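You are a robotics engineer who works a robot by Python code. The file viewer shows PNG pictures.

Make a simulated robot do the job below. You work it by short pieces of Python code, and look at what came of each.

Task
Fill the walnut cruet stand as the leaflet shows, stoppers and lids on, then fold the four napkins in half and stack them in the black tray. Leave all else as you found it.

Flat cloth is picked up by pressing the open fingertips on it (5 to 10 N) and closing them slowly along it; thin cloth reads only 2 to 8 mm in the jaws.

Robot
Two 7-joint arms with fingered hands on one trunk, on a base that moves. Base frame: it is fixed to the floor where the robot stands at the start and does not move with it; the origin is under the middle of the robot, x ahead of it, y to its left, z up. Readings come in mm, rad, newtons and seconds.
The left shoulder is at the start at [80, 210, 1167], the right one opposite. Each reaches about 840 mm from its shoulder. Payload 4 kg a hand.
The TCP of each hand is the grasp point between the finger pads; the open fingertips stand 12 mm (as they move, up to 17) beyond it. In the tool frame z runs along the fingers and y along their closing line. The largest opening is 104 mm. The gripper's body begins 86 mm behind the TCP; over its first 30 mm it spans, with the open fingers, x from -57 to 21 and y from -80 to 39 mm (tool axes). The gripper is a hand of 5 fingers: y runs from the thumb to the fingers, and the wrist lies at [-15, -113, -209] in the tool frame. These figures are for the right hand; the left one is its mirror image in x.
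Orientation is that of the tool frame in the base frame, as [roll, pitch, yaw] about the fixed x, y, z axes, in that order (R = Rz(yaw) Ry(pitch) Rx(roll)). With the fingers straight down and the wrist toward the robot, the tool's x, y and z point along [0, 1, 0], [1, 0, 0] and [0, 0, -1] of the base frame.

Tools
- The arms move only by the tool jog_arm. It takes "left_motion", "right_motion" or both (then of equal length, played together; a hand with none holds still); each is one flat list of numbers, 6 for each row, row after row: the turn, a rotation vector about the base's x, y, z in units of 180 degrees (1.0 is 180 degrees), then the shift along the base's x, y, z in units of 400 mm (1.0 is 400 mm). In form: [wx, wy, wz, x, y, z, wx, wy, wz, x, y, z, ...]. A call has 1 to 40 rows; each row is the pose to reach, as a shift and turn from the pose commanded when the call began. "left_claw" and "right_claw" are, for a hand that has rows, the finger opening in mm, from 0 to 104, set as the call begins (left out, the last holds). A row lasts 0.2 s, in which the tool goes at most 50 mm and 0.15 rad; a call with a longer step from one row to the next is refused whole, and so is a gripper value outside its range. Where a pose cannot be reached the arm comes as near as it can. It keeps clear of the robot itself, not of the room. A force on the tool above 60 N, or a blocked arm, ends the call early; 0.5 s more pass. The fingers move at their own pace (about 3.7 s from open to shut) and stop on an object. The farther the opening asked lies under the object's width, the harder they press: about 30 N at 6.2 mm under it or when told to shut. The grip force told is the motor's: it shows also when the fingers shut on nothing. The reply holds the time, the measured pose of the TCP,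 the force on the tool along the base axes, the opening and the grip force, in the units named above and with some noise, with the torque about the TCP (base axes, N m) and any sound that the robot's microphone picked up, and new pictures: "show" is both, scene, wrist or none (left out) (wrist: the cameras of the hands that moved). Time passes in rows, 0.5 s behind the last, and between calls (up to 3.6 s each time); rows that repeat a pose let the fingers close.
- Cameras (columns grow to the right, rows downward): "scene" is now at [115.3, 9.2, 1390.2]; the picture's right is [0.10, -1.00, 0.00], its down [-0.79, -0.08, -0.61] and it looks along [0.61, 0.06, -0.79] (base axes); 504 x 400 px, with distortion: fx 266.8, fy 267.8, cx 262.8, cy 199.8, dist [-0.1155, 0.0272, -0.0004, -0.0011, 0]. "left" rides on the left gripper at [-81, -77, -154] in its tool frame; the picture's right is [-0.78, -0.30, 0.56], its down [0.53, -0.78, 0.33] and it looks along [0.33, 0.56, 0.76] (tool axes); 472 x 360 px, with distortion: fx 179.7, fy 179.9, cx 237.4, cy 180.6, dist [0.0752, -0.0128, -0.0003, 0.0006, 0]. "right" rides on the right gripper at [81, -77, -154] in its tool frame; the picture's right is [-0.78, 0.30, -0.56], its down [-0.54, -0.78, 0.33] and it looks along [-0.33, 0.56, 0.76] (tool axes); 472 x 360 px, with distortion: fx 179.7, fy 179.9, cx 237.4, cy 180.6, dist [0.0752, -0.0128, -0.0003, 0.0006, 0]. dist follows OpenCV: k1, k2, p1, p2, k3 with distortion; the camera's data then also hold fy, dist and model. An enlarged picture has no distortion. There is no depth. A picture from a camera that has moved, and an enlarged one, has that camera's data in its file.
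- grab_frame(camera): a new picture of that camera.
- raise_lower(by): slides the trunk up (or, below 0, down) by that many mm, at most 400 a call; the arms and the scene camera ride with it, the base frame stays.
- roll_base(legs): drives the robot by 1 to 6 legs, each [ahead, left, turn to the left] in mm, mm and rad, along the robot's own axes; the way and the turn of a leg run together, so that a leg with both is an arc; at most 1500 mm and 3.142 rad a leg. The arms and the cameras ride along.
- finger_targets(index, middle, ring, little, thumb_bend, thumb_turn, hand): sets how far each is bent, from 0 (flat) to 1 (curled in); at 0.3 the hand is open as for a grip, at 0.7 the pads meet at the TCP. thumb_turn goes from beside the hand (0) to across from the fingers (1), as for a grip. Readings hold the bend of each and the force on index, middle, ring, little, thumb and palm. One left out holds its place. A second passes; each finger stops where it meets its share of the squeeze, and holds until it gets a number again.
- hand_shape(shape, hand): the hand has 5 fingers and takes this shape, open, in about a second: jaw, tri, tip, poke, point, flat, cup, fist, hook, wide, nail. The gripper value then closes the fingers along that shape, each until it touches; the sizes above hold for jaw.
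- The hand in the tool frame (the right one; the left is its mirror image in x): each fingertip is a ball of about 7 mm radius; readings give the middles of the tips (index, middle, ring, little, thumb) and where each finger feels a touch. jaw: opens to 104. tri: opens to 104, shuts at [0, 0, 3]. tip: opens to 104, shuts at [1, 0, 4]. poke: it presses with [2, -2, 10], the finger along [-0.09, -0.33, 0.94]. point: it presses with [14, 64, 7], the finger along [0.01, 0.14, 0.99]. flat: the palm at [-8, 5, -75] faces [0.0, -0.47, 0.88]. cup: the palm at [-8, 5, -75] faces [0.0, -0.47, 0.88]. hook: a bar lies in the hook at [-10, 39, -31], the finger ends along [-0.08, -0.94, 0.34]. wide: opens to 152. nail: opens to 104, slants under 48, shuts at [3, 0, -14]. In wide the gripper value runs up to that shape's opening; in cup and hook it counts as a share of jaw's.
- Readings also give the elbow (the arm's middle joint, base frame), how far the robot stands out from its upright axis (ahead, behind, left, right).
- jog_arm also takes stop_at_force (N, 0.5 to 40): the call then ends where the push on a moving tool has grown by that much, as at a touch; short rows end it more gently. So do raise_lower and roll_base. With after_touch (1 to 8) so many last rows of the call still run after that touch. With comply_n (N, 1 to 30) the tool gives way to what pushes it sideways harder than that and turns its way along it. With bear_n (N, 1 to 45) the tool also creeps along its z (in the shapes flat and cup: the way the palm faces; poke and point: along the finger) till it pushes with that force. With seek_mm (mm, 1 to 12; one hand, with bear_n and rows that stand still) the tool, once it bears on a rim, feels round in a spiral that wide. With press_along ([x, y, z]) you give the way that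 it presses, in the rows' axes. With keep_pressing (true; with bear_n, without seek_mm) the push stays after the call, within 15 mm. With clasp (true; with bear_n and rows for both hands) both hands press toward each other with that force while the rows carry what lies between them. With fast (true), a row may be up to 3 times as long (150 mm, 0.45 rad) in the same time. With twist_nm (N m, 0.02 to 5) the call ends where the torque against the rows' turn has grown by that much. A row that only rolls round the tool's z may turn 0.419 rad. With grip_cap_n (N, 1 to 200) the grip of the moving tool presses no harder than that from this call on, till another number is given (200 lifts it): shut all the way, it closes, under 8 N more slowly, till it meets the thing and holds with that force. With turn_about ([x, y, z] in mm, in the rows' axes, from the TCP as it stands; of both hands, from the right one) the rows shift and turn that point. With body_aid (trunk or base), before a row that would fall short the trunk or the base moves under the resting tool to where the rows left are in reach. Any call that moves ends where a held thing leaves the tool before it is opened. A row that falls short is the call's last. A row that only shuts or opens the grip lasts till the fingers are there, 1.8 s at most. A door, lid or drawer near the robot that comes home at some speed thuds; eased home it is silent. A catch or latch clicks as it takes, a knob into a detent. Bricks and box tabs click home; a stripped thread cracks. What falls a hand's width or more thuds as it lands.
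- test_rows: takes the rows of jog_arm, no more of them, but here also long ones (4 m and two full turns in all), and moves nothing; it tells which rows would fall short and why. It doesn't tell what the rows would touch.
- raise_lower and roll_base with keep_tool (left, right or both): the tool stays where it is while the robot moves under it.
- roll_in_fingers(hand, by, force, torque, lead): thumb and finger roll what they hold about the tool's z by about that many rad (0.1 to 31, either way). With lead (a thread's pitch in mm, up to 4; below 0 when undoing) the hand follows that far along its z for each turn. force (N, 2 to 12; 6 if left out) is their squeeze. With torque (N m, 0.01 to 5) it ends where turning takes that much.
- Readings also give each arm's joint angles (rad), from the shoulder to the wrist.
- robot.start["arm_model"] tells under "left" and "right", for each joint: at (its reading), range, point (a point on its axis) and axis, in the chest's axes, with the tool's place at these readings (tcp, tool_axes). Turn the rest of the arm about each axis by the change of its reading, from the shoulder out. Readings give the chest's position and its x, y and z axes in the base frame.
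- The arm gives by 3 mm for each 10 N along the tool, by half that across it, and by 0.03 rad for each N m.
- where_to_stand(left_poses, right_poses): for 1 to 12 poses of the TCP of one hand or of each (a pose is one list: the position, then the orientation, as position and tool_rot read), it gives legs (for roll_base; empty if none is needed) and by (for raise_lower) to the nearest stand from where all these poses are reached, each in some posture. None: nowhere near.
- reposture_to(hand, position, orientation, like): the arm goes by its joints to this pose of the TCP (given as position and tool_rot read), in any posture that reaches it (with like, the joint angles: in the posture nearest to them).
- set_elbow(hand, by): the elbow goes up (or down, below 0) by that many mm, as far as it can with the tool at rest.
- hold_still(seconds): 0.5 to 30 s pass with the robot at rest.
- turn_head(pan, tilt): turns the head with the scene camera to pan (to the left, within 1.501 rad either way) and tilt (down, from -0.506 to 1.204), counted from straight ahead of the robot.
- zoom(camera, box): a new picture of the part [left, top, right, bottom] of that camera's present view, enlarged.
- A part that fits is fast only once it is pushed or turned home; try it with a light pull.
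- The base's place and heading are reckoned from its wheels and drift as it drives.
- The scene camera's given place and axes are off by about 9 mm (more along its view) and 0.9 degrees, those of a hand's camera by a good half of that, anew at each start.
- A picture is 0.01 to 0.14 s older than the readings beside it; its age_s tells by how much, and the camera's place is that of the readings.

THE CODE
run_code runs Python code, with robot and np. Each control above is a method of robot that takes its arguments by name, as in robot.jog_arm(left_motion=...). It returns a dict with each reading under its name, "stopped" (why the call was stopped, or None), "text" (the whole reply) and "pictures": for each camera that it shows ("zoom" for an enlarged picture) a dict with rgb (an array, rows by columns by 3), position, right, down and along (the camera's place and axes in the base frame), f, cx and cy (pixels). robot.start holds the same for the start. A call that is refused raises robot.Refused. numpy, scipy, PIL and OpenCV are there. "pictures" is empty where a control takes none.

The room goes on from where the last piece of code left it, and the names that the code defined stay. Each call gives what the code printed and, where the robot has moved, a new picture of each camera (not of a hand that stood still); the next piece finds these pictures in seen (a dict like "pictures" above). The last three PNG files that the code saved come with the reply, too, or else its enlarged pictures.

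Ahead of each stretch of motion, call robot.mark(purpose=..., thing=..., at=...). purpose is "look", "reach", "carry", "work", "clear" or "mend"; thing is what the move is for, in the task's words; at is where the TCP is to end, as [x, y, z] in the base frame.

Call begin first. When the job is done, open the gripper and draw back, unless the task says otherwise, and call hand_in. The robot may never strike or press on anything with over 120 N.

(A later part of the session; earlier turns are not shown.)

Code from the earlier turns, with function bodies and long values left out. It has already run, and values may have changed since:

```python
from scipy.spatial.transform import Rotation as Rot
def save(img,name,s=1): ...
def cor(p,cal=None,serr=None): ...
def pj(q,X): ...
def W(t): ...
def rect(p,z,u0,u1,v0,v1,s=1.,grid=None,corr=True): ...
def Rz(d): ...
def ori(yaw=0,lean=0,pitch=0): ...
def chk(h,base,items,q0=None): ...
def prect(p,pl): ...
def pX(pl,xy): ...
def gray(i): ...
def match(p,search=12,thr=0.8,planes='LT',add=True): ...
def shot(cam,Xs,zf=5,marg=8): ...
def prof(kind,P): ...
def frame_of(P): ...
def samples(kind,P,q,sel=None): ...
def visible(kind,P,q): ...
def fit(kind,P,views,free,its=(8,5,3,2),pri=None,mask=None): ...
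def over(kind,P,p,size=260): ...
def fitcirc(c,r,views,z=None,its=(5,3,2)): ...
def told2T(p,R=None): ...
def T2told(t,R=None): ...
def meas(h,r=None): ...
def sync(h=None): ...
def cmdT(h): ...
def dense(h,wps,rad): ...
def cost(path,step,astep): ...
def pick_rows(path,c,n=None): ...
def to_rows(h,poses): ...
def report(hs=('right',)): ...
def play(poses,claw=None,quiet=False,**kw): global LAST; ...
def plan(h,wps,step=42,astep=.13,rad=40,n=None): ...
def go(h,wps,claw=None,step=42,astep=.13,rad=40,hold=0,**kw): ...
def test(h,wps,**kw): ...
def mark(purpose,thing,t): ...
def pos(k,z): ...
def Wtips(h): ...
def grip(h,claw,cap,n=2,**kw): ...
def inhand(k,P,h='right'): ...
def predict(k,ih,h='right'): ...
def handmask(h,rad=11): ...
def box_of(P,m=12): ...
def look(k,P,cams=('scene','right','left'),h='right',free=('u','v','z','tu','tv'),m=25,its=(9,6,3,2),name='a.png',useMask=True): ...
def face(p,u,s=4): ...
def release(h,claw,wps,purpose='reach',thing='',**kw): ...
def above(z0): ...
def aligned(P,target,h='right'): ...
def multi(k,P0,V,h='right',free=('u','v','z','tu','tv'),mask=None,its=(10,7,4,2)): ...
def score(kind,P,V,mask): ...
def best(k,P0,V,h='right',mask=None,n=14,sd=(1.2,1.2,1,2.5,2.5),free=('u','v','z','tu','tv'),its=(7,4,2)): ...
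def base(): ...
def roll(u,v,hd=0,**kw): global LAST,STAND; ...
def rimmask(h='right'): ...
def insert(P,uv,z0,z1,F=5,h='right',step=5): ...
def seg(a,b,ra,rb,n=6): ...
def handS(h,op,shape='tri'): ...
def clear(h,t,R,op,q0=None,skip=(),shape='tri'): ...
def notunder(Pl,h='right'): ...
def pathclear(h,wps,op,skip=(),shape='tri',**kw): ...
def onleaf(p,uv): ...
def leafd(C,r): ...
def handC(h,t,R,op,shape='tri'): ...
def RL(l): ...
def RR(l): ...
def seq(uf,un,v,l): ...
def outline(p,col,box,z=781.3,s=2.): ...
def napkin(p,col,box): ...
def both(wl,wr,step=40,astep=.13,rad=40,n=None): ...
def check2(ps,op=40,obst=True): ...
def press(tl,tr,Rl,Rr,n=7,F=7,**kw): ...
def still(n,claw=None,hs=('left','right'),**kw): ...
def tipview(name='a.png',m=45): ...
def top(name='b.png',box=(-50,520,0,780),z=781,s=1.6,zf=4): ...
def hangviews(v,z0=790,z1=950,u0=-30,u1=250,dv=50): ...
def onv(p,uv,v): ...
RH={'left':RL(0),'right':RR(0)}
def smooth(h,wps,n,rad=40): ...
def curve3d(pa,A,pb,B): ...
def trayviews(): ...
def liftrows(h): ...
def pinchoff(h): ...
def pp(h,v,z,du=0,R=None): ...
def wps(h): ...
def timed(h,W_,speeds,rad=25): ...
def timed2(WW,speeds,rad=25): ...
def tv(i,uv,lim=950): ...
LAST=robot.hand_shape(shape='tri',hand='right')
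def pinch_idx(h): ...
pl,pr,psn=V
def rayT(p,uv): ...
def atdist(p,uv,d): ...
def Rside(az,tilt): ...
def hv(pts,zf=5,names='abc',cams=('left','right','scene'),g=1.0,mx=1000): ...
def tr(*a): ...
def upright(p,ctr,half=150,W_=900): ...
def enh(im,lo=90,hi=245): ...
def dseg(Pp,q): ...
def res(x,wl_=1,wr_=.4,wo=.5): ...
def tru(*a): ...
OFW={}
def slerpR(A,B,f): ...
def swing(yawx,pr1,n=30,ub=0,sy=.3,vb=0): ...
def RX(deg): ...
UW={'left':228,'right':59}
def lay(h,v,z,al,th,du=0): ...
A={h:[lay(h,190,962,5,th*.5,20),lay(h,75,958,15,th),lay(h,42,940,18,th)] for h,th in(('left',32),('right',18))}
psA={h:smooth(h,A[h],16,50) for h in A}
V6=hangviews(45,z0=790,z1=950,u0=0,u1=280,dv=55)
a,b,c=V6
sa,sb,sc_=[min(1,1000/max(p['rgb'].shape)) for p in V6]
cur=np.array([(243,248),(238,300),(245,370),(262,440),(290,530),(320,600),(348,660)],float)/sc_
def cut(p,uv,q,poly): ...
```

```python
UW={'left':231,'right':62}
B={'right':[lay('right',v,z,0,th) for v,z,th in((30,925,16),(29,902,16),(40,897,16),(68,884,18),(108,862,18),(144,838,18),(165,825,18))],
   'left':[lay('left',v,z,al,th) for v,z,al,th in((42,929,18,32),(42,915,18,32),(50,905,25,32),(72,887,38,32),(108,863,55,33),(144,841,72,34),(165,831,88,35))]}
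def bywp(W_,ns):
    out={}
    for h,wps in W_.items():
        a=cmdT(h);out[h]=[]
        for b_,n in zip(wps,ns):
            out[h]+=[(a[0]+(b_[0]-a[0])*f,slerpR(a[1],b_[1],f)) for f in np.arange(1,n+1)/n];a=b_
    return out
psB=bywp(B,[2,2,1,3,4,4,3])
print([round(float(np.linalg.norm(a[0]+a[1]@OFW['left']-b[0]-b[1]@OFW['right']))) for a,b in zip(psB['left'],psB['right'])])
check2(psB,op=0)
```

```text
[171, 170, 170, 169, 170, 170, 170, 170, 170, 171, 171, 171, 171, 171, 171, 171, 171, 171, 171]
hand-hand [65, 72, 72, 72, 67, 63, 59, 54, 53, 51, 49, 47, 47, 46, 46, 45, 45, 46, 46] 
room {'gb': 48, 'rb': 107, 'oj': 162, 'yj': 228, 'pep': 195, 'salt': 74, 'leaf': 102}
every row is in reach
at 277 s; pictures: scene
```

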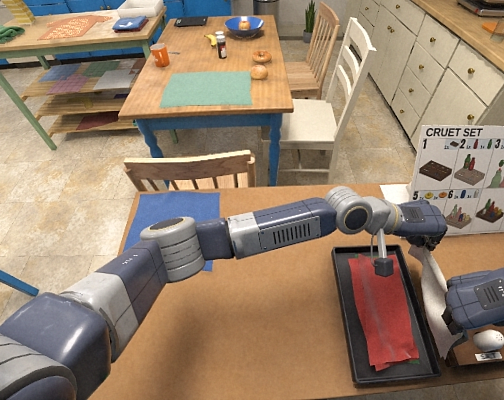

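```python
mark('work','white napkin',psB['right'][-1][0])
play({h:psB[h][:15] for h in psB})
V7=trayviews()
```

```text
right t 280.2 at [ 63.13 139.5  845.4 ] off cmd [-0.37  1.34  0.09] [ 0.49 -0.11  0.2 ] F [1.7, 0.0, 1.2] M [-0.11, 0.29, 0.16] open 1.7 grip 17.7 [0.0, 0.0, 0.0, 0.0, 0.1, 0.0] 
   q [1.696, 0.949, -1.953, 2.244, 1.161, -1.532, -1.072] elbow [-178.  -57. 1029.] stopped None
left t 280.2 at [228.68 109.71 841.5 ] off cmd [-0.27 -0.33  0.18] [ 0.03 -0.06 -0.06] F [2.1, 0.1, -0.8] M [-0.1, -0.08, -0.28] open 0.0 grip 12.1 [0.1, 0.0, 0.1, 0.0, 0.0, 0.0] 
   q [0.082, 0.648, -1.241, 1.26, 1.52, -0.471, -0.993] elbow [138. 604. 955.] stopped None
  >> left joints allow a turn about the tool's z of [2.443, 0.0]
  >> right joints allow a turn about the tool's z of [0.873, -3.84]
at 280 s; pictures: scene, right, left, a.png, b.png, c.png
```

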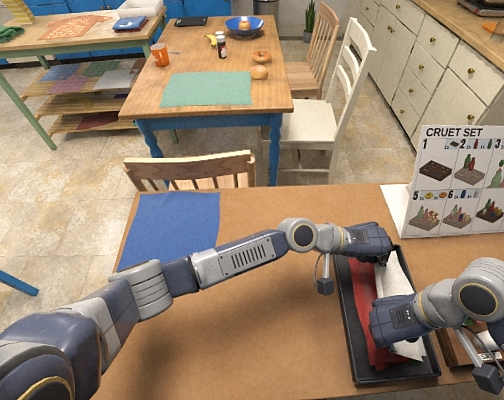

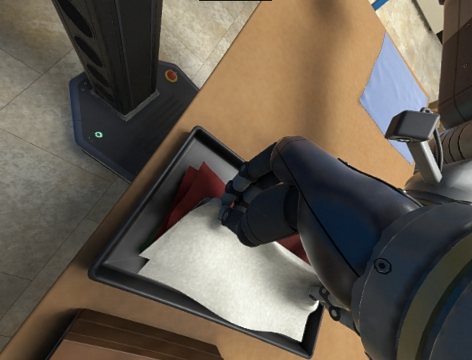

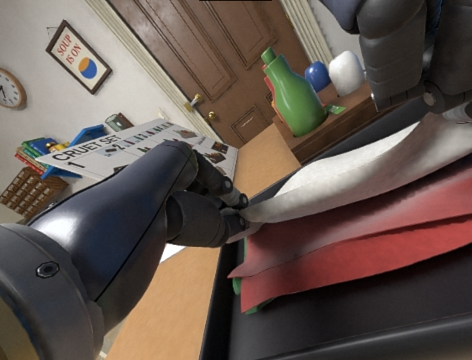

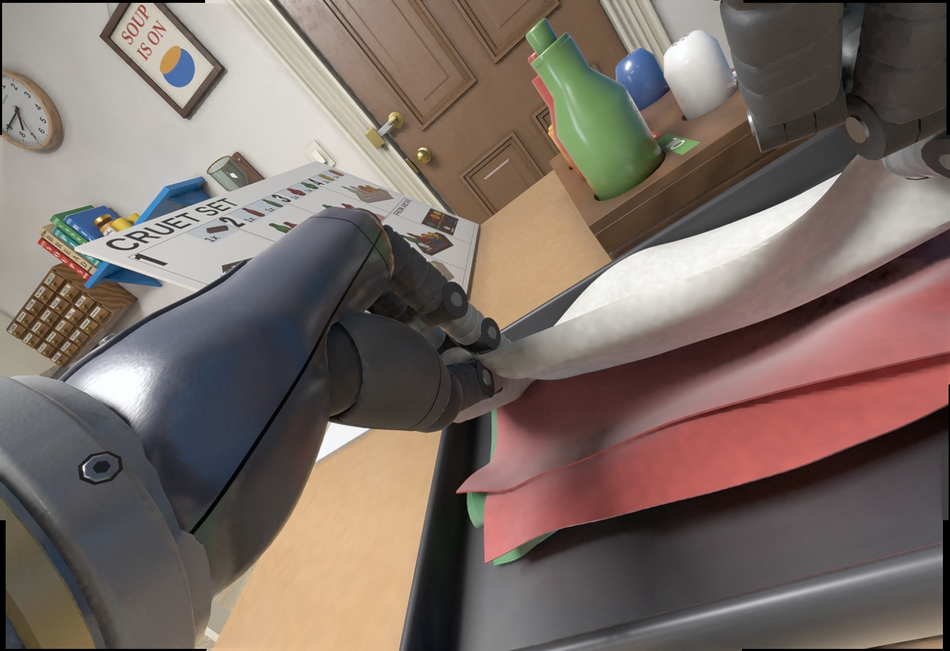

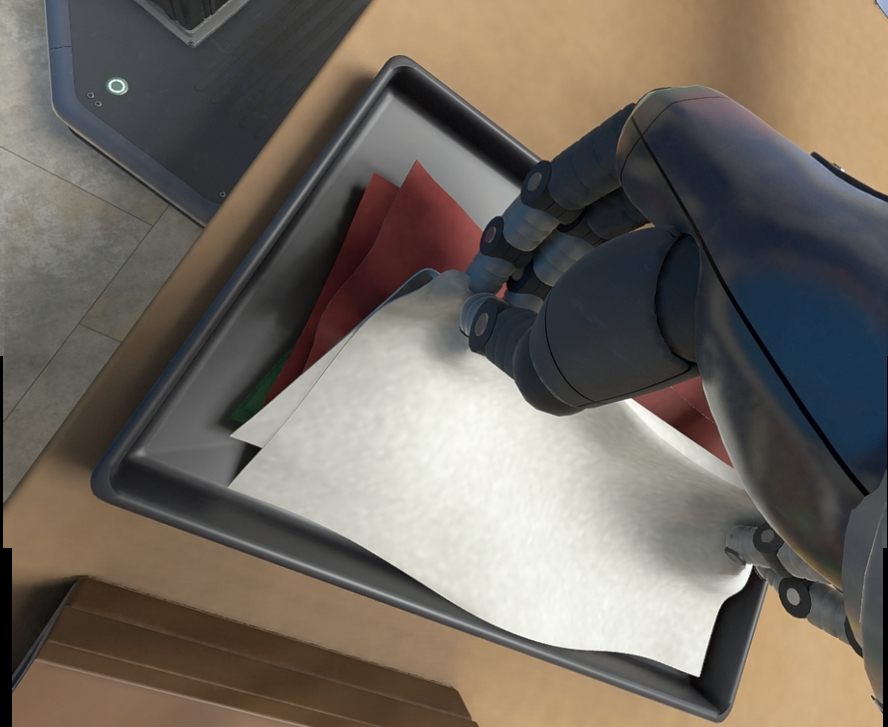

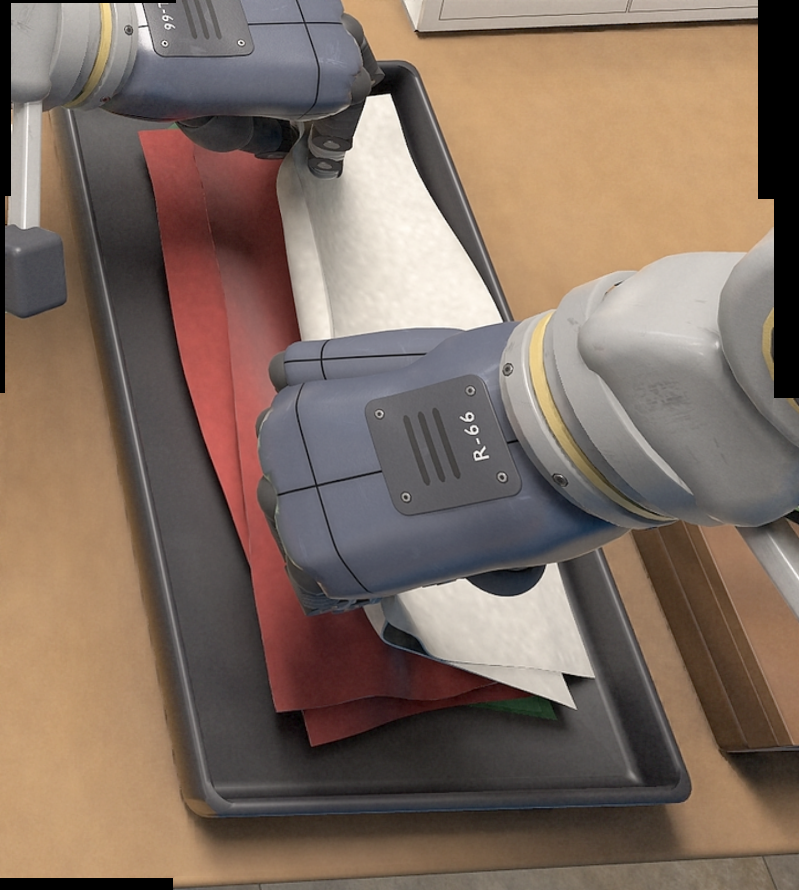

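```python
a,b,c=V7
sa,sb,sc_=[min(1,950/max(p['rgb'].shape)) for p in V7]
print('near top',tr((b,(228,487),sb),(c,(595,678),sc_)))
print('near bottom',tr((b,(230,436),sb),(c,(576,709),sc_)))
print('far top',tr((b,(700,676),sb),(c,(391,94),sc_)))
print('red near top',tr((b,(417,160),sb),(c,(276,712),sc_)))
print('red near bottom',tr((b,(375,173),sb),(c,(312,746),sc_)))
print('red far top',tr((a,(456,493),sa),(c,(188,127),sc_)))
print('red far bottom',tr((a,(485,563),sa),(c,(139,131),sc_)))
for uv in[(330,533),(450,600),(540,643),(630,655)]:
    o,v=rayT(b,np.array(uv)/sb);print('hem',uv,np.round(o+v*(805-o[2])/v[2]))
```

```text
near top (array([ 26.5 ,  39.88, 783.76]), [np.float64(0.5), np.float64(0.5)])
near bottom (array([ 16.  ,  57.73, 794.54]), [np.float64(0.4), np.float64(0.4)])
far top (array([272.04,  41.75, 797.73]), [np.float64(0.1), np.float64(0.1)])
red near top (array([ 18.17, 177.3 , 806.22]), [np.float64(0.4), np.float64(0.4)])
red near bottom (array([  7.61, 164.77, 800.18]), [np.float64(0.6), np.float64(0.6)])
red far top (array([246.19, 160.9 , 827.57]), [np.float64(2.3), np.float64(2.3)])
red far bottom (array([256.62, 171.85, 797.68]), [np.float64(0.0), np.float64(0.0)])
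hem (330, 533) [ 63.  44. 805.]
hem (450, 600) [119.  38. 805.]
hem (540, 643) [167.  34. 805.]
hem (630, 655) [216.  42. 805.]
at 280 s; pictures: none, as the robot has not moved
```

```python
UW={'left':227,'right':58}
C_={'right':[lay('right',148,833,0,22),lay('right',156,823,0,26)],'left':[lay('left',146,836,78,35),lay('left',154,827,88,38)]}
psC=bywp(C_,[2,2]);check2(psC,op=0)
play(psC)
V7=trayviews()
```

```text
hand-hand [42, 39, 38, 37] 
room {'gb': 130, 'rb': 163, 'oj': 222, 'yj': 252, 'pep': 201, 'salt': 166, 'leaf': 126}
every row is in reach

right t 281.5 at [ 59.08 160.76 823.9 ] off cmd [-0.42  1.44  0.04] [ 0.13 -0.11  0.14] F [1.3, 1.3, 0.5] M [-0.17, 0.07, 0.06] open 1.7 grip 17.9 [0.0, 0.0, 0.0, 0.1, 0.0, 0.1] 
   q [1.553, 0.88, -2.101, 2.269, 0.874, -1.552, -0.841] elbow [-141.  -56. 1014.] stopped None
left t 281.5 at [225.47 128.1  830.8 ] off cmd [0.52 0.83 0.06] [-0.19 -0.17  0.11] F [0.3, 1.2, 0.5] M [-0.11, -0.24, -0.23] open 0.0 grip 11.8 [0.0, 0.1, 0.1, 0.0, 0.1, 0.0] 
   q [0.155, 0.515, -1.182, 1.265, 1.67, -0.52, -1.286] elbow [102. 615. 933.] stopped None
  >> left joints allow a turn about the tool's z of [2.618, -0.175]
  >> right joints allow a turn about the tool's z of [0.698, -3.84]
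at 281 s; pictures: scene, right, left, a.png, b.png, c.png
```

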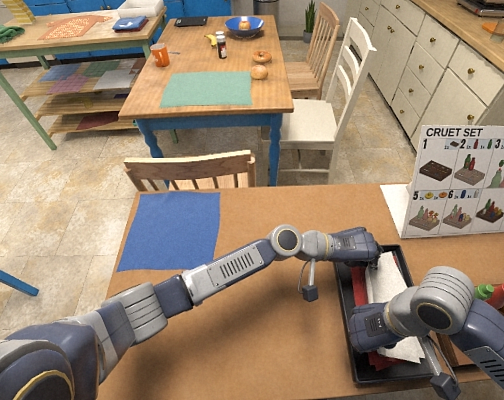

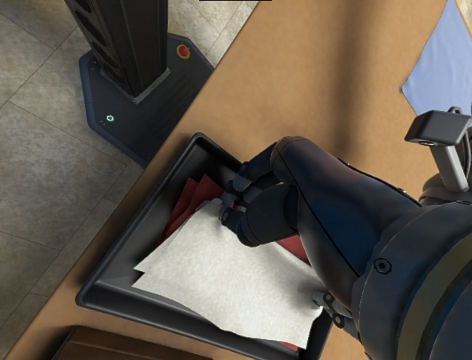

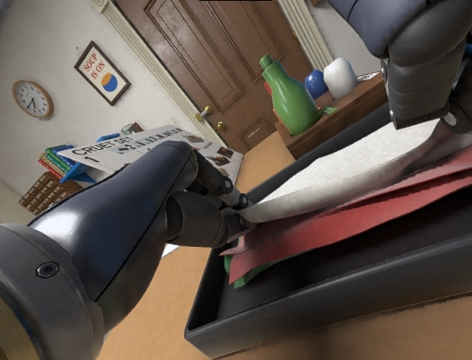

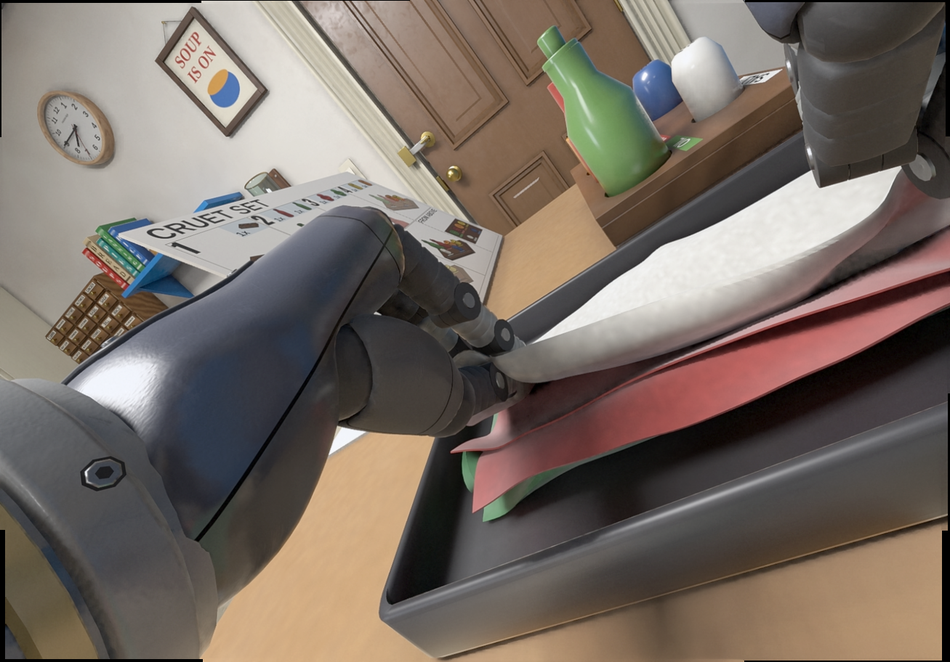

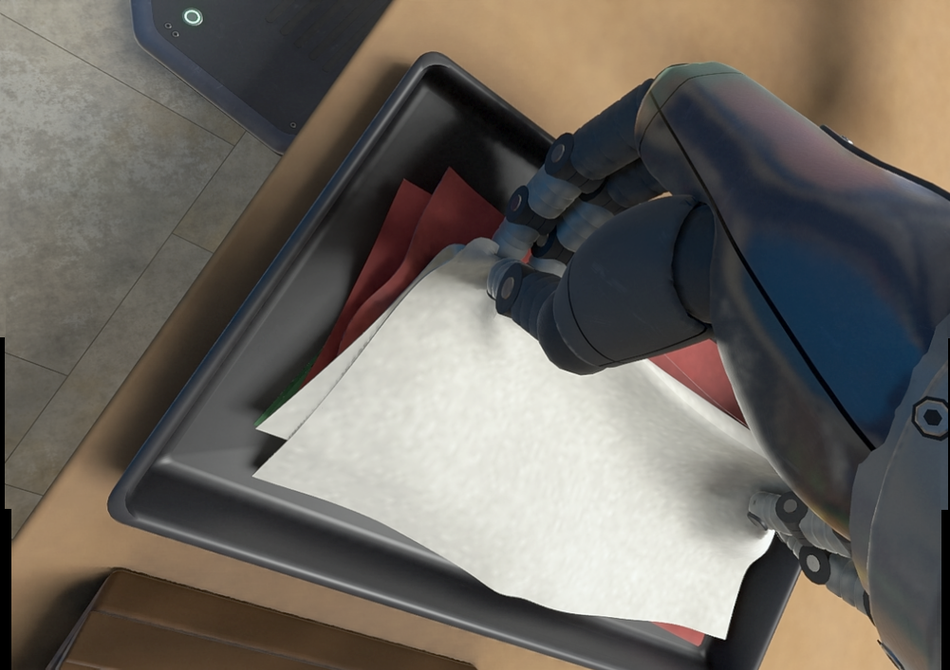

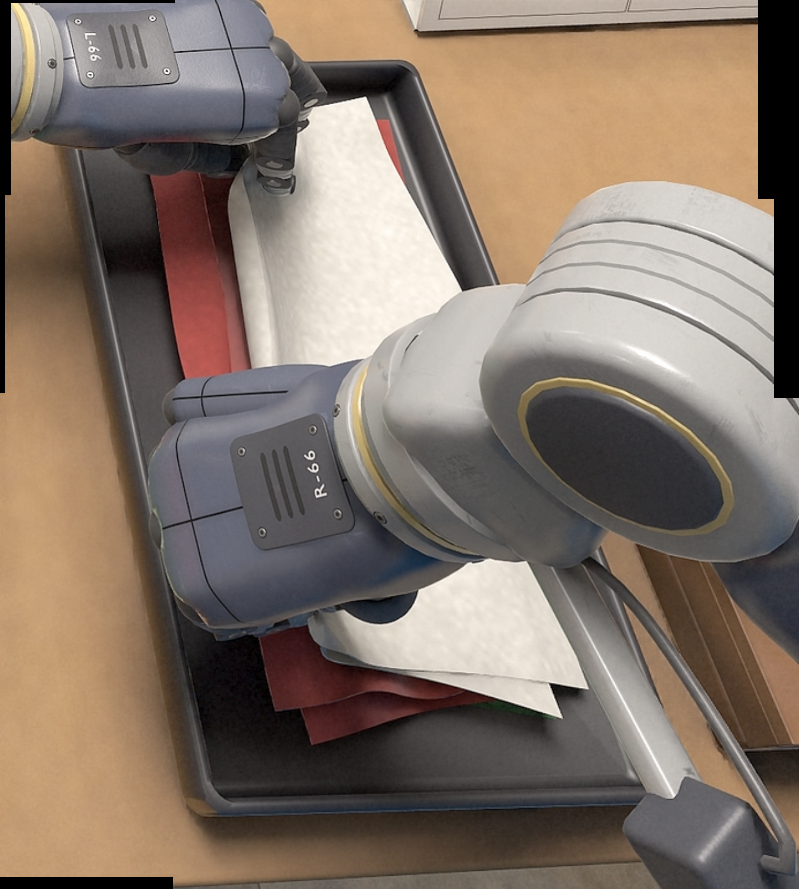

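```python
a,b,c=V7
sa,sb,sc_=[min(1,950/max(p['rgb'].shape)) for p in V7]
print('near top',tr((b,(252,476),sb),(c,(588,689),sc_)))
print('near bottom',tr((b,(255,428),sb),(c,(562,717),sc_)))
print('far top',tr((b,(724,639),sb),(c,(366,96),sc_)))
print('red far crease',tr((b,(699,646),sb),(c,(387,120),sc_)))
for uv in[(400,533),(490,590),(560,605),(650,620)]:
    o,v=rayT(b,np.array(uv)/sb);print('hem',uv,np.round(o+v*(803-o[2])/v[2]))
print(robot.test_rows.__doc__)
```

```text
near top (array([ 21.99,  48.6 , 792.32]), [np.float64(0.5), np.float64(0.5)])
near bottom (array([ 13.18,  64.67, 795.6 ]), [np.float64(0.2), np.float64(0.2)])
far top (array([272.04,  53.38, 795.91]), [np.float64(0.1), np.float64(0.1)])
red far crease (array([259.83,  45.8 , 794.  ]), [np.float64(0.5), np.float64(0.5)])
hem (400, 533) [ 79.  52. 803.]
hem (490, 590) [126.  44. 803.]
hem (560, 605) [161.  47. 803.]
hem (650, 620) [212.  53. 803.]
None
at 281 s; pictures: none, as the robot has not moved
```

```python
(tl,Rl),(tr_,Rr)=cmdT('left'),cmdT('right')
offL=[(0,1,2),(0,2,5),(0,3,7),(0,3,8),(0,12,12),(0,26,20),(0,44,34),(0,62,55),(0,76,75),(0,82,84)]
offR=[(0,0,1),(0,1,3),(0,1,5),(0,1,5),(0,5,12),(0,12,24),(0,22,42),(0,36,63),(0,48,82),(0,54,90)]
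fr=[0,0,0,0,0,0,.1,.3,.5,.6]
psD={'left':[(tl+o,slerpR(Rl,RH['left'],f)) for o,f in zip(offL,fr)],'right':[(tr_+o,slerpR(Rr,RH['right'],f)) for o,f in zip(offR,fr)]}
check2(psD,op=30)
mark('clear','white napkin',psD['right'][-1][0])
play(psD,claw={'left':30,'right':26})
V8=trayviews()
```

```text
hand-hand [38, 38, 39, 39, 43, 50, 55, 56, 55, 54] 
room {'gb': 131, 'rb': 164, 'oj': 223, 'yj': 248, 'pep': 202, 'salt': 167, 'leaf': 129}
every row is in reach

left t 284.4 at [224.7  209.34 914.1 ] off cmd [-0.25  0.08 -0.64] [-0.19 -0.17 -0.18] F [2.3, 0.2, -1.4] M [-0.23, 0.22, -0.26] open 29.7 grip 0.0 [0.0, 0.1, 0.0, 0.1, 0.0, 0.0] 
   q [0.325, 0.845, -1.318, 1.682, 1.112, -0.955, -0.33] elbow [175. 655. 996.] stopped None
right t 284.4 at [ 59.33 213.64 912.9 ] off cmd [-0.17  0.33 -0.96] [ 0.11 -0.29  0.26] F [0.3, 2.4, 0.6] M [-0.16, -0.16, 0.02] open 25.3 grip 0.1 [0.0, 0.0, 0.0, 0.0, 0.1, 0.1] 
   q [1.443, 0.848, -1.689, 2.398, 1.309, -1.681, -0.757] elbow [-118.  -49. 1002.] stopped None
  >> left joints allow a turn about the tool's z of [2.793, -1.92]
  >> right joints allow a turn about the tool's z of [0.349, -3.84]
at 284 s; pictures: scene, right, left, a.png, b.png, c.png
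```

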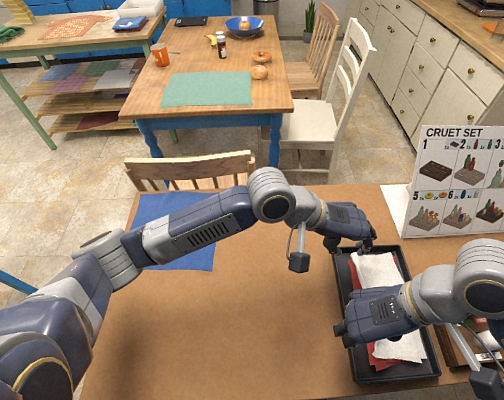

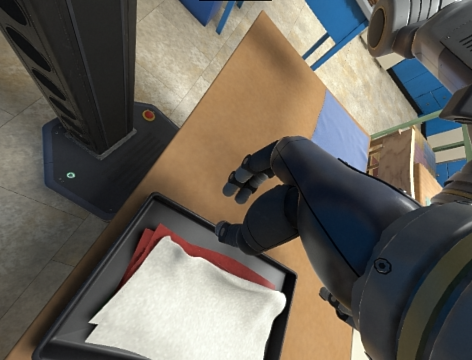

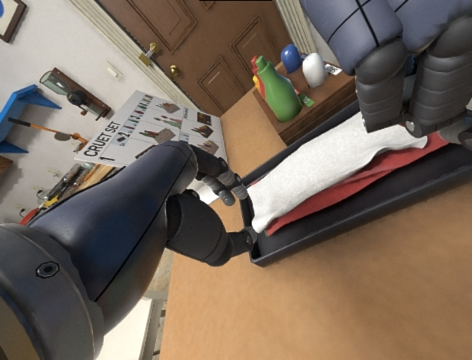

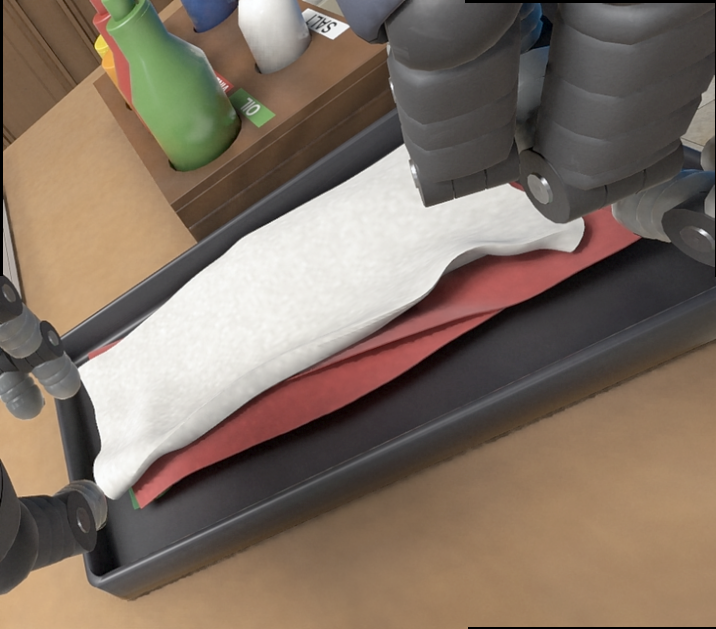

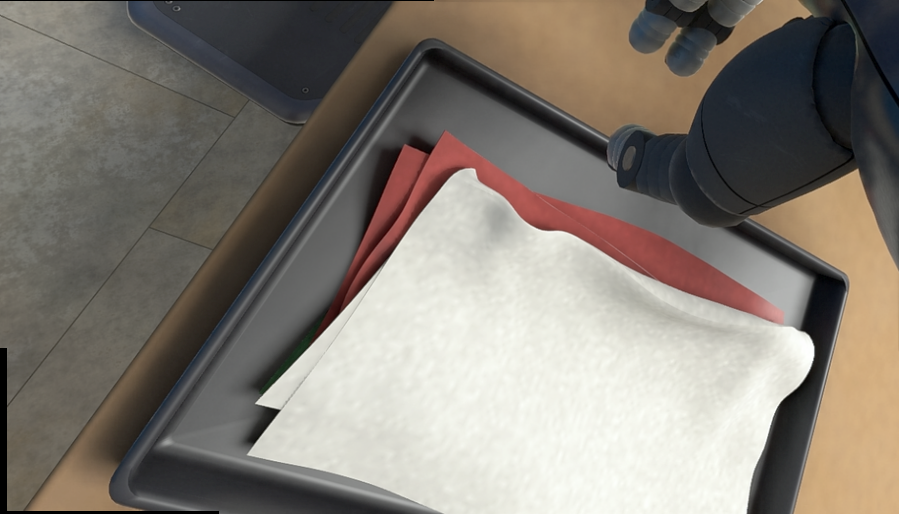

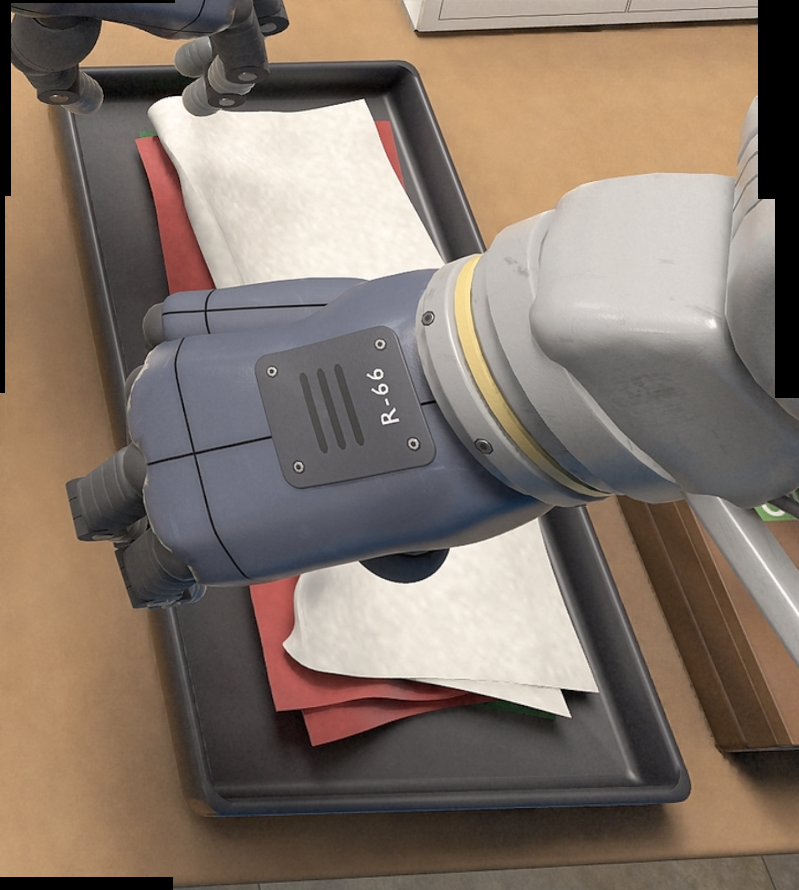

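```python
a,b,c=V8
sa,sb,sc_=[min(1,950/max(p['rgb'].shape)) for p in V8]
print('far crease',tr((a,(112,497),sa),(b,(812,342),sb),(c,(148,108),sc_)))
print('near crease',tr((b,(472,169),sb),(c,(283,645),sc_)))
print('near top',tr((b,(247,455),sb),(c,(599,691),sc_)),'near bottom',tr((b,(255,404),sb),(c,(571,716),sc_)))
print('far top',tr((a,(79,363),sa),(c,(363,99),sc_)))
for ua,poly in(((300,368),None),((420,297),None),((200,428),None)):
    e,X=cut(a,np.array(ua)/sa,b,np.array([(490,188),(535,228),(570,232),(640,272),(700,300),(785,326)],float)/sb);print(ua,round(e,1),X.round())
sync()
WL=[(np.array([330,380,925.]),RH['left']),(np.array([470,612,880.]),RH['left']),(np.array([474,630.5,830.]),RH['left'])]
WR=[(np.array([150,385,925.]),RH['right']),(np.array([275,616,880.]),RH['right']),(np.array([278.5,634.5,830.]),RH['right'])]
psE={'left':smooth('left',WL,19,70),'right':smooth('right',WR,19,70)};check2(psE,op=52)
```

```text
far crease (array([264.34, 166.35, 807.16]), [np.float64(3.0), np.float64(4.0), np.float64(1.6)])
near crease (array([ 39.08, 167.58, 803.99]), [np.float64(0.2), np.float64(0.2)])
near top (array([ 21.38,  44.72, 791.82]), [np.float64(0.2), np.float64(0.2)]) near bottom (array([ 13.49,  61.12, 795.58]), [np.float64(0.1), np.float64(0.1)])
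far top (array([264.47,  60.31, 803.86]), [np.float64(2.2), np.float64(2.2)])
(300, 368) 0.4 [146. 159. 812.]
(420, 297) 0.4 [ 90. 161. 818.]
(200, 428) 0.3 [201. 161. 813.]
hand-hand [54, 54, 54, 54, 55, 55, 55, 56, 57, 58, 59, 60, 61, 63, 64, 66, 66, 66, 66] 
room {'gb': 61, 'rb': 94, 'oj': 166, 'yj': 208, 'pep': 178, 'salt': 138, 'leaf': 208}
every row is in reach
at 284 s; pictures: scene
```

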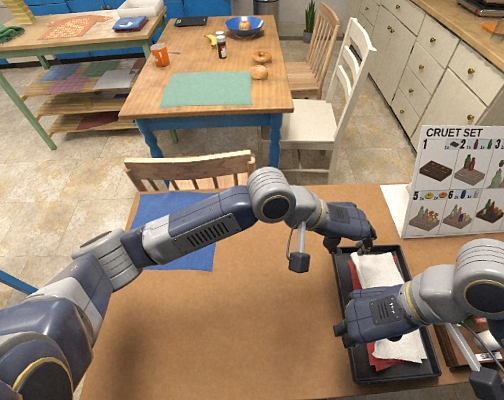

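```python
pc=shot('scene',[(u,v,z) for u in(520,700) for v in(380,850) for z in(780,950)],4,2);sc2=min(1.5,1000/max(pc['rgb'].shape));save(pc['rgb'],'c.png',sc2);print(sc2)
save(pl['rgb'][1500:,900:1800],'a.png',1)
```

```text
1.3106159895150722
at 284 s; pictures: c.png, a.png
```

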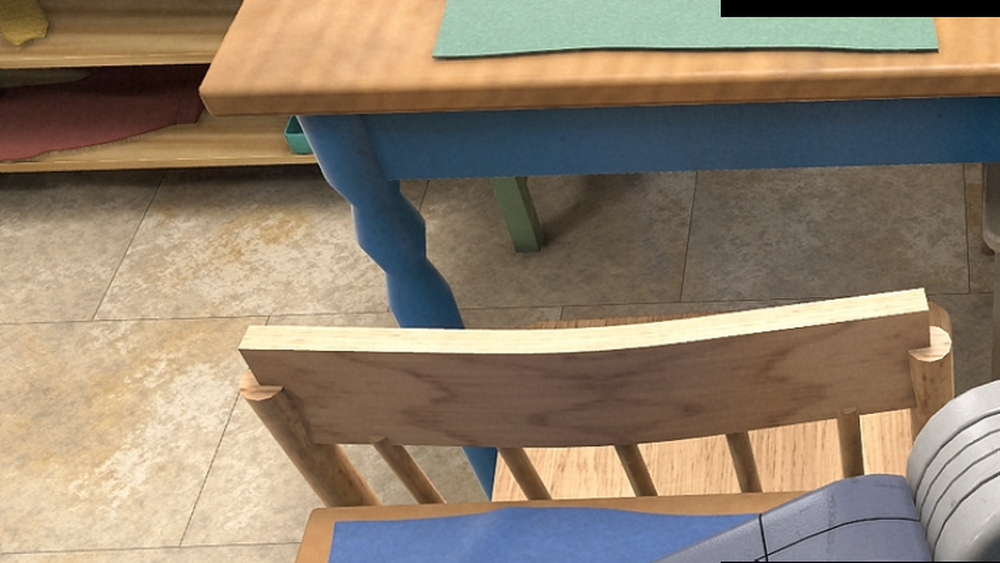

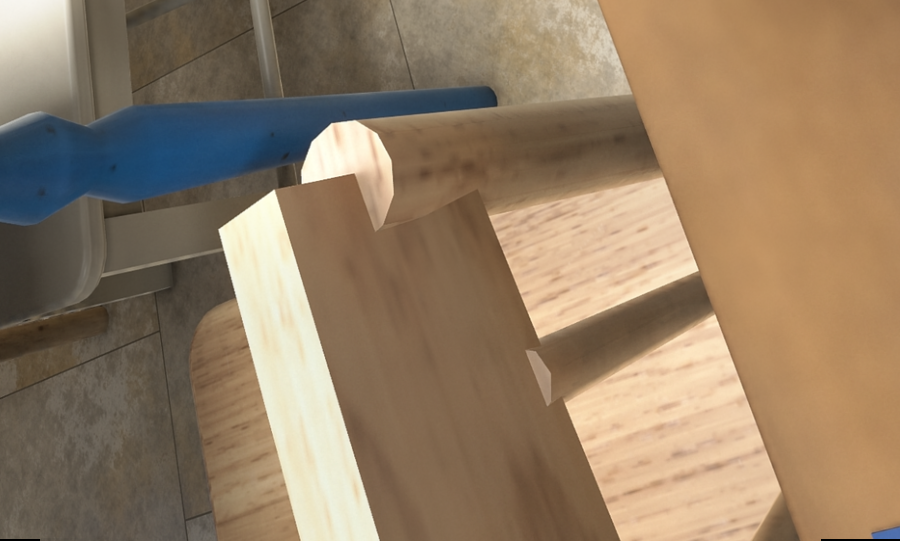

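```python
X,e=tr((pl,(900+276,1500+190),1),(pc,(928,310),sc2));print(X,e)
for uv in[(928,310),(700,343),(600,351),(500,352),(400,351),(239,349)]:
    o,v=rayT(pc,np.array(uv)/sc2);print(uv,np.round(o+v*(X[2]-o[2])/v[2]))
C,r=handC('left',np.array([474,630.5,792.]),RH['left'],52);k=np.argsort(-(C[:,0]+r))[:6];print(np.c_[C,r][k].round())
```

```text
[555.92 411.51 877.49] [np.float64(0.4), np.float64(0.4)]
(928, 310) [556. 411. 877.]
(700, 343) [535. 534. 877.]
(600, 351) [531. 587. 877.]
(500, 352) [532. 641. 877.]
(400, 351) [535. 695. 877.]
(239, 349) [539. 782. 877.]
[[ 489.  744. 1001.   52.]
 [ 489.  733.  987.   50.]
 [ 489.  723.  973.   48.]
 [ 489.  713.  960.   46.]
 [ 510.  680.  917.   24.]
 [ 510.  667.  912.   24.]]
at 284 s; pictures: none, as the robot has not moved
```

```python
WL=[(np.array([325,380,925.]),RH['left']),(np.array([450,612,875.]),RH['left']),(np.array([456,630.5,815.]),RH['left'])]
WR=[(np.array([150,385,925.]),RH['right']),(np.array([274,616,875.]),RH['right']),(np.array([279,634.5,815.]),RH['right'])]
psE={'left':smooth('left',WL,19,70),'right':smooth('right',WR,19,70)};check2(psE,op=52)
mark('reach','blue napkin',[279,634.5,792])
play(psE,claw=52)
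for h in('left','right'):
    t,R_=meas(h);print(h,[np.round(t+R_@np.array(f),1) for f in np.array(LAST[h+'_fingertips'])[[0,1,4]]])
bx=(230,540,490,780);ims=[]
for cam in('left','right','scene'):
    p=shot(cam,[(u,v,782) for u in bx[:2] for v in bx[2:]],3,4);ims.append(rect(p,783,*bx,2,50))
save(np.hstack(ims),'a.png',.9)
```

```text
hand-hand [54, 54, 54, 53, 53, 52, 52, 52, 53, 53, 53, 53, 54, 54, 54, 55, 55, 55, 55] 
room {'gb': 61, 'rb': 94, 'oj': 166, 'yj': 208, 'pep': 178, 'salt': 138, 'leaf': 208}
every row is in reach

left t 289.4 at [456.05 630.69 815.1 ] off cmd [0.05 0.19 0.1 ] [-0.09 -0.11  0.11] F [2.0, 0.3, -0.4] M [-0.1, 0.36, -0.04] open 50.1 grip 0.0 [0.0, 0.0, 0.1, 0.1, 0.0, 0.0] 
   q [0.74, 1.096, -1.133, 0.668, 1.599, -1.466, -1.651] elbow [ 168.  758. 1053.] stopped None
right t 289.4 at [278.96 635.23 815.8 ] off cmd [-0.04  0.73  0.8 ] [-0.09  0.29 -0.03] F [-0.2, 0.0, 0.8] M [0.05, -0.17, 0.03] open 49.5 grip 0.0 [0.0, 0.0, 0.0, 0.1, 0.0, 0.0] 
   q [-0.517, 1.051, -1.075, 0.744, 1.271, -0.955, -0.693] elbow [ 149.  257. 1040.] stopped None
  >> left joints allow a turn about the tool's z of [0.349, -1.92]
  >> right joints allow a turn about the tool's z of [1.92, -0.524]
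left [array([447.9, 597.6, 811.2]), array([465.3, 597.1, 811.5]), array([456.3, 665.3, 812.4])]
right [array([269.9, 668.6, 812.2]), array([288.1, 667.9, 811.8]), array([278.8, 602. , 813.5])]
at 289 s; pictures: scene, right, left, a.png
```

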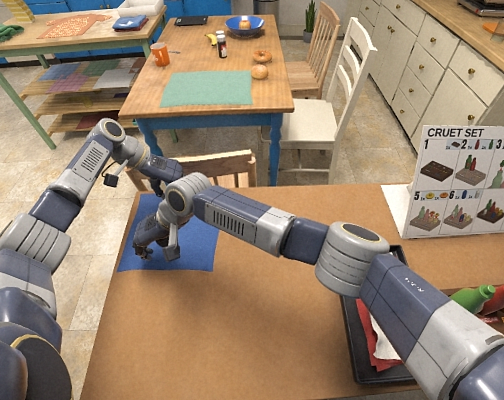

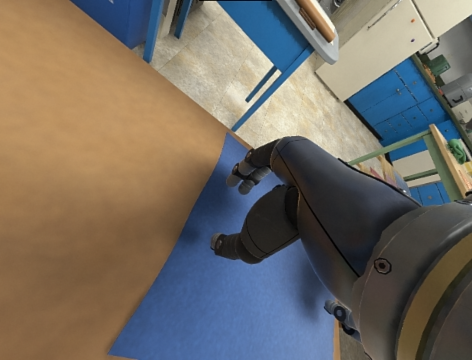

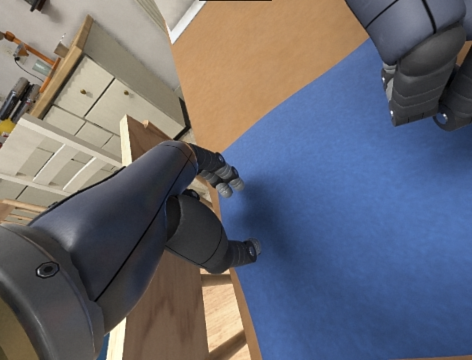

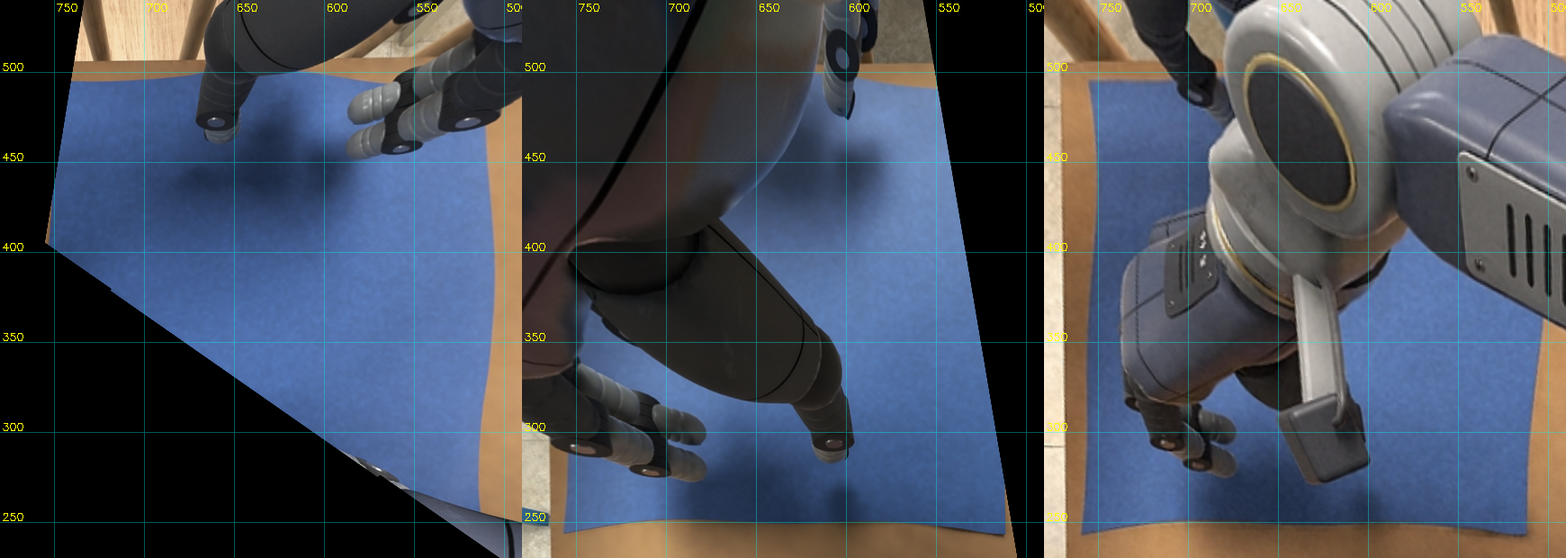

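```python
Rl_b,Rr_b=RX(-.9)@RH['left'],RX(1.3)@RH['right']
mark('work','blue napkin',[279,633.6,792])
play({'left':[(np.array([456,629.8,z]),Rl_b) for z in(806,800)],'right':[(np.array([279,633.5,z]),Rr_b) for z in(806,800)]},quiet=True)
press([456,629.8],[279,633.5],Rl_b,Rr_b,n=7,F=10)
for h in('left','right'): print(h,{k:LAST[k] for k in LAST if k.startswith(h) and('finger' in k or 'touch' in k)})
```

```text
left t 291.7 at [456.49 629.1  792.1 ] off cmd [ 0.49 -0.7  -3.9 ] [ 0.52 -0.23  0.17] F [-3.1, -0.8, 10.1] M [0.49, -0.15, 0.21] open 51.5 grip 0.1 [0.1, 0.1, 0.1, 0.1, 0.2, 0.0] 
   q [0.698, 1.075, -1.117, 0.574, 1.595, -1.438, -1.719] elbow [ 172.  747. 1047.] stopped None
right t 291.7 at [279.44 634.44 792.6 ] off cmd [ 0.44  0.94 -3.4 ] [-0.18  0.23 -0.03] F [0.1, 0.0, 10.2] M [-0.52, -0.24, -0.1] open 51.9 grip 0.1 [0.1, 0.0, 0.0, 0.0, 0.2, 0.0] 
   q [-0.536, 1.014, -1.049, 0.682, 1.292, -0.901, -0.775] elbow [ 141.  259. 1030.] stopped None
  >> left_mean force [-1.04, -0.08, 9.23]
  >> right_mean force [0.12, 0.26, 6.85]
  >> left joints allow a turn about the tool's z of [0.349, -2.094]
  >> right joints allow a turn about the tool's z of [1.92, -0.349]
left {'left_finger forces': [0.1, 0.1, 0.1, 0.1, 0.2, 0.0], 'left_fingertips': [[-8.2, 33.1, 3.9], [9.3, 32.5, 4.7], [24.5, -6.3, -54.5], [35.6, -8.1, -62.3], [-0.9, -33.5, 2.8]]}
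right {'right_finger forces': [0.1, 0.0, 0.0, 0.0, 0.2, 0.0], 'right_fingertips': [[9.1, 33.4, 3.6], [-9.1, 32.7, 3.9], [-25.1, -6.9, -55.2], [-36.2, -7.9, -62.2], [0.2, -34.7, 2.7]]}
at 292 s; pictures: scene, right, left
```

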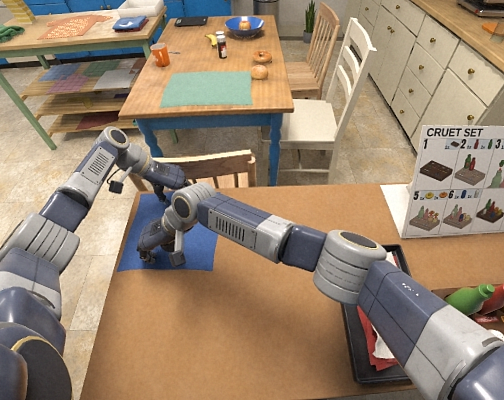

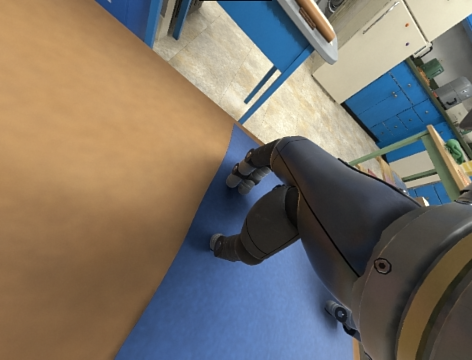

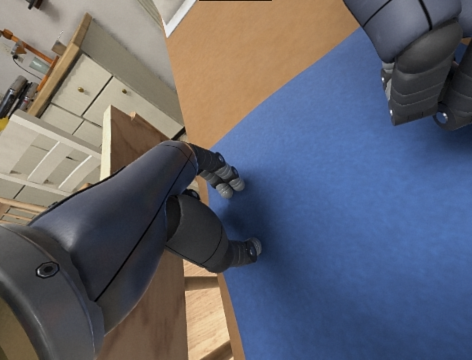

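```python
still(15,claw=0,bear_n=10,press_along=[0,0,-1],grip_cap_n=7.5)
for h in('left','right'): print(h,np.array(LAST[h+'_fingertips'])[[0,1,4]].tolist())
tipview('a.png',50)
bx=(230,540,490,780);ims=[]
for cam in('left','right','scene'):
    p=shot(cam,[(u,v,782) for u in bx[:2] for v in bx[2:]],3,4);ims.append(rect(p,783,*bx,2,50))
save(np.hstack(ims),'b.png',.9)
```

```text
left t 297.3 at [456.97 628.31 790.3 ] off cmd [ 0.48 -0.79 -1.8 ] [-0.74 -0.   -0.06] F [-1.8, -1.5, 10.6] M [0.04, -0.24, 0.17] open 5.2 grip 7.8 [0.0, 0.0, 0.0, 0.1, 5.0, 0.0] 
   q [0.688, 1.073, -1.105, 0.55, 1.6, -1.442, -1.74] elbow [ 173.  745. 1046.] stopped None
right t 297.3 at [279.57 632.8  792.1 ] off cmd [ 0.13 -1.64 -0.5 ] [ 0.06 -0.   -0.06] F [-0.2, -2.7, 10.2] M [-0.3, -0.17, -0.2] open 1.3 grip 7.8 [0.0, 0.0, 0.0, 0.1, 2.1, 0.0] 
   q [-0.532, 1.011, -1.047, 0.684, 1.29, -0.901, -0.777] elbow [ 141.  258. 1029.] stopped None
  >> left_mean force [-1.29, 0.48, 9.23]
  >> left_touch [None, None, None, None, [-1.9, -13.2, 8.6]]
  >> right_mean force [-0.66, -2.62, 9.94]
  >> right_touch [None, None, None, None, [3.2, -21.0, 11.3]]
  >> left joints allow a turn about the tool's z of [0.349, -1.92]
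  >> right joints allow a turn about the tool's z of [1.92, -0.349]
left [[-7.7, 2.6, 2.3], [8.7, -4.5, 2.2], [-1.2, -12.2, 0.8]]
right [[6.5, -4.1, 1.4], [-9.1, -5.2, 2.1], [0.0, -17.6, 1.4]]
at 297 s; pictures: scene, right, left, a.png, b.png
```

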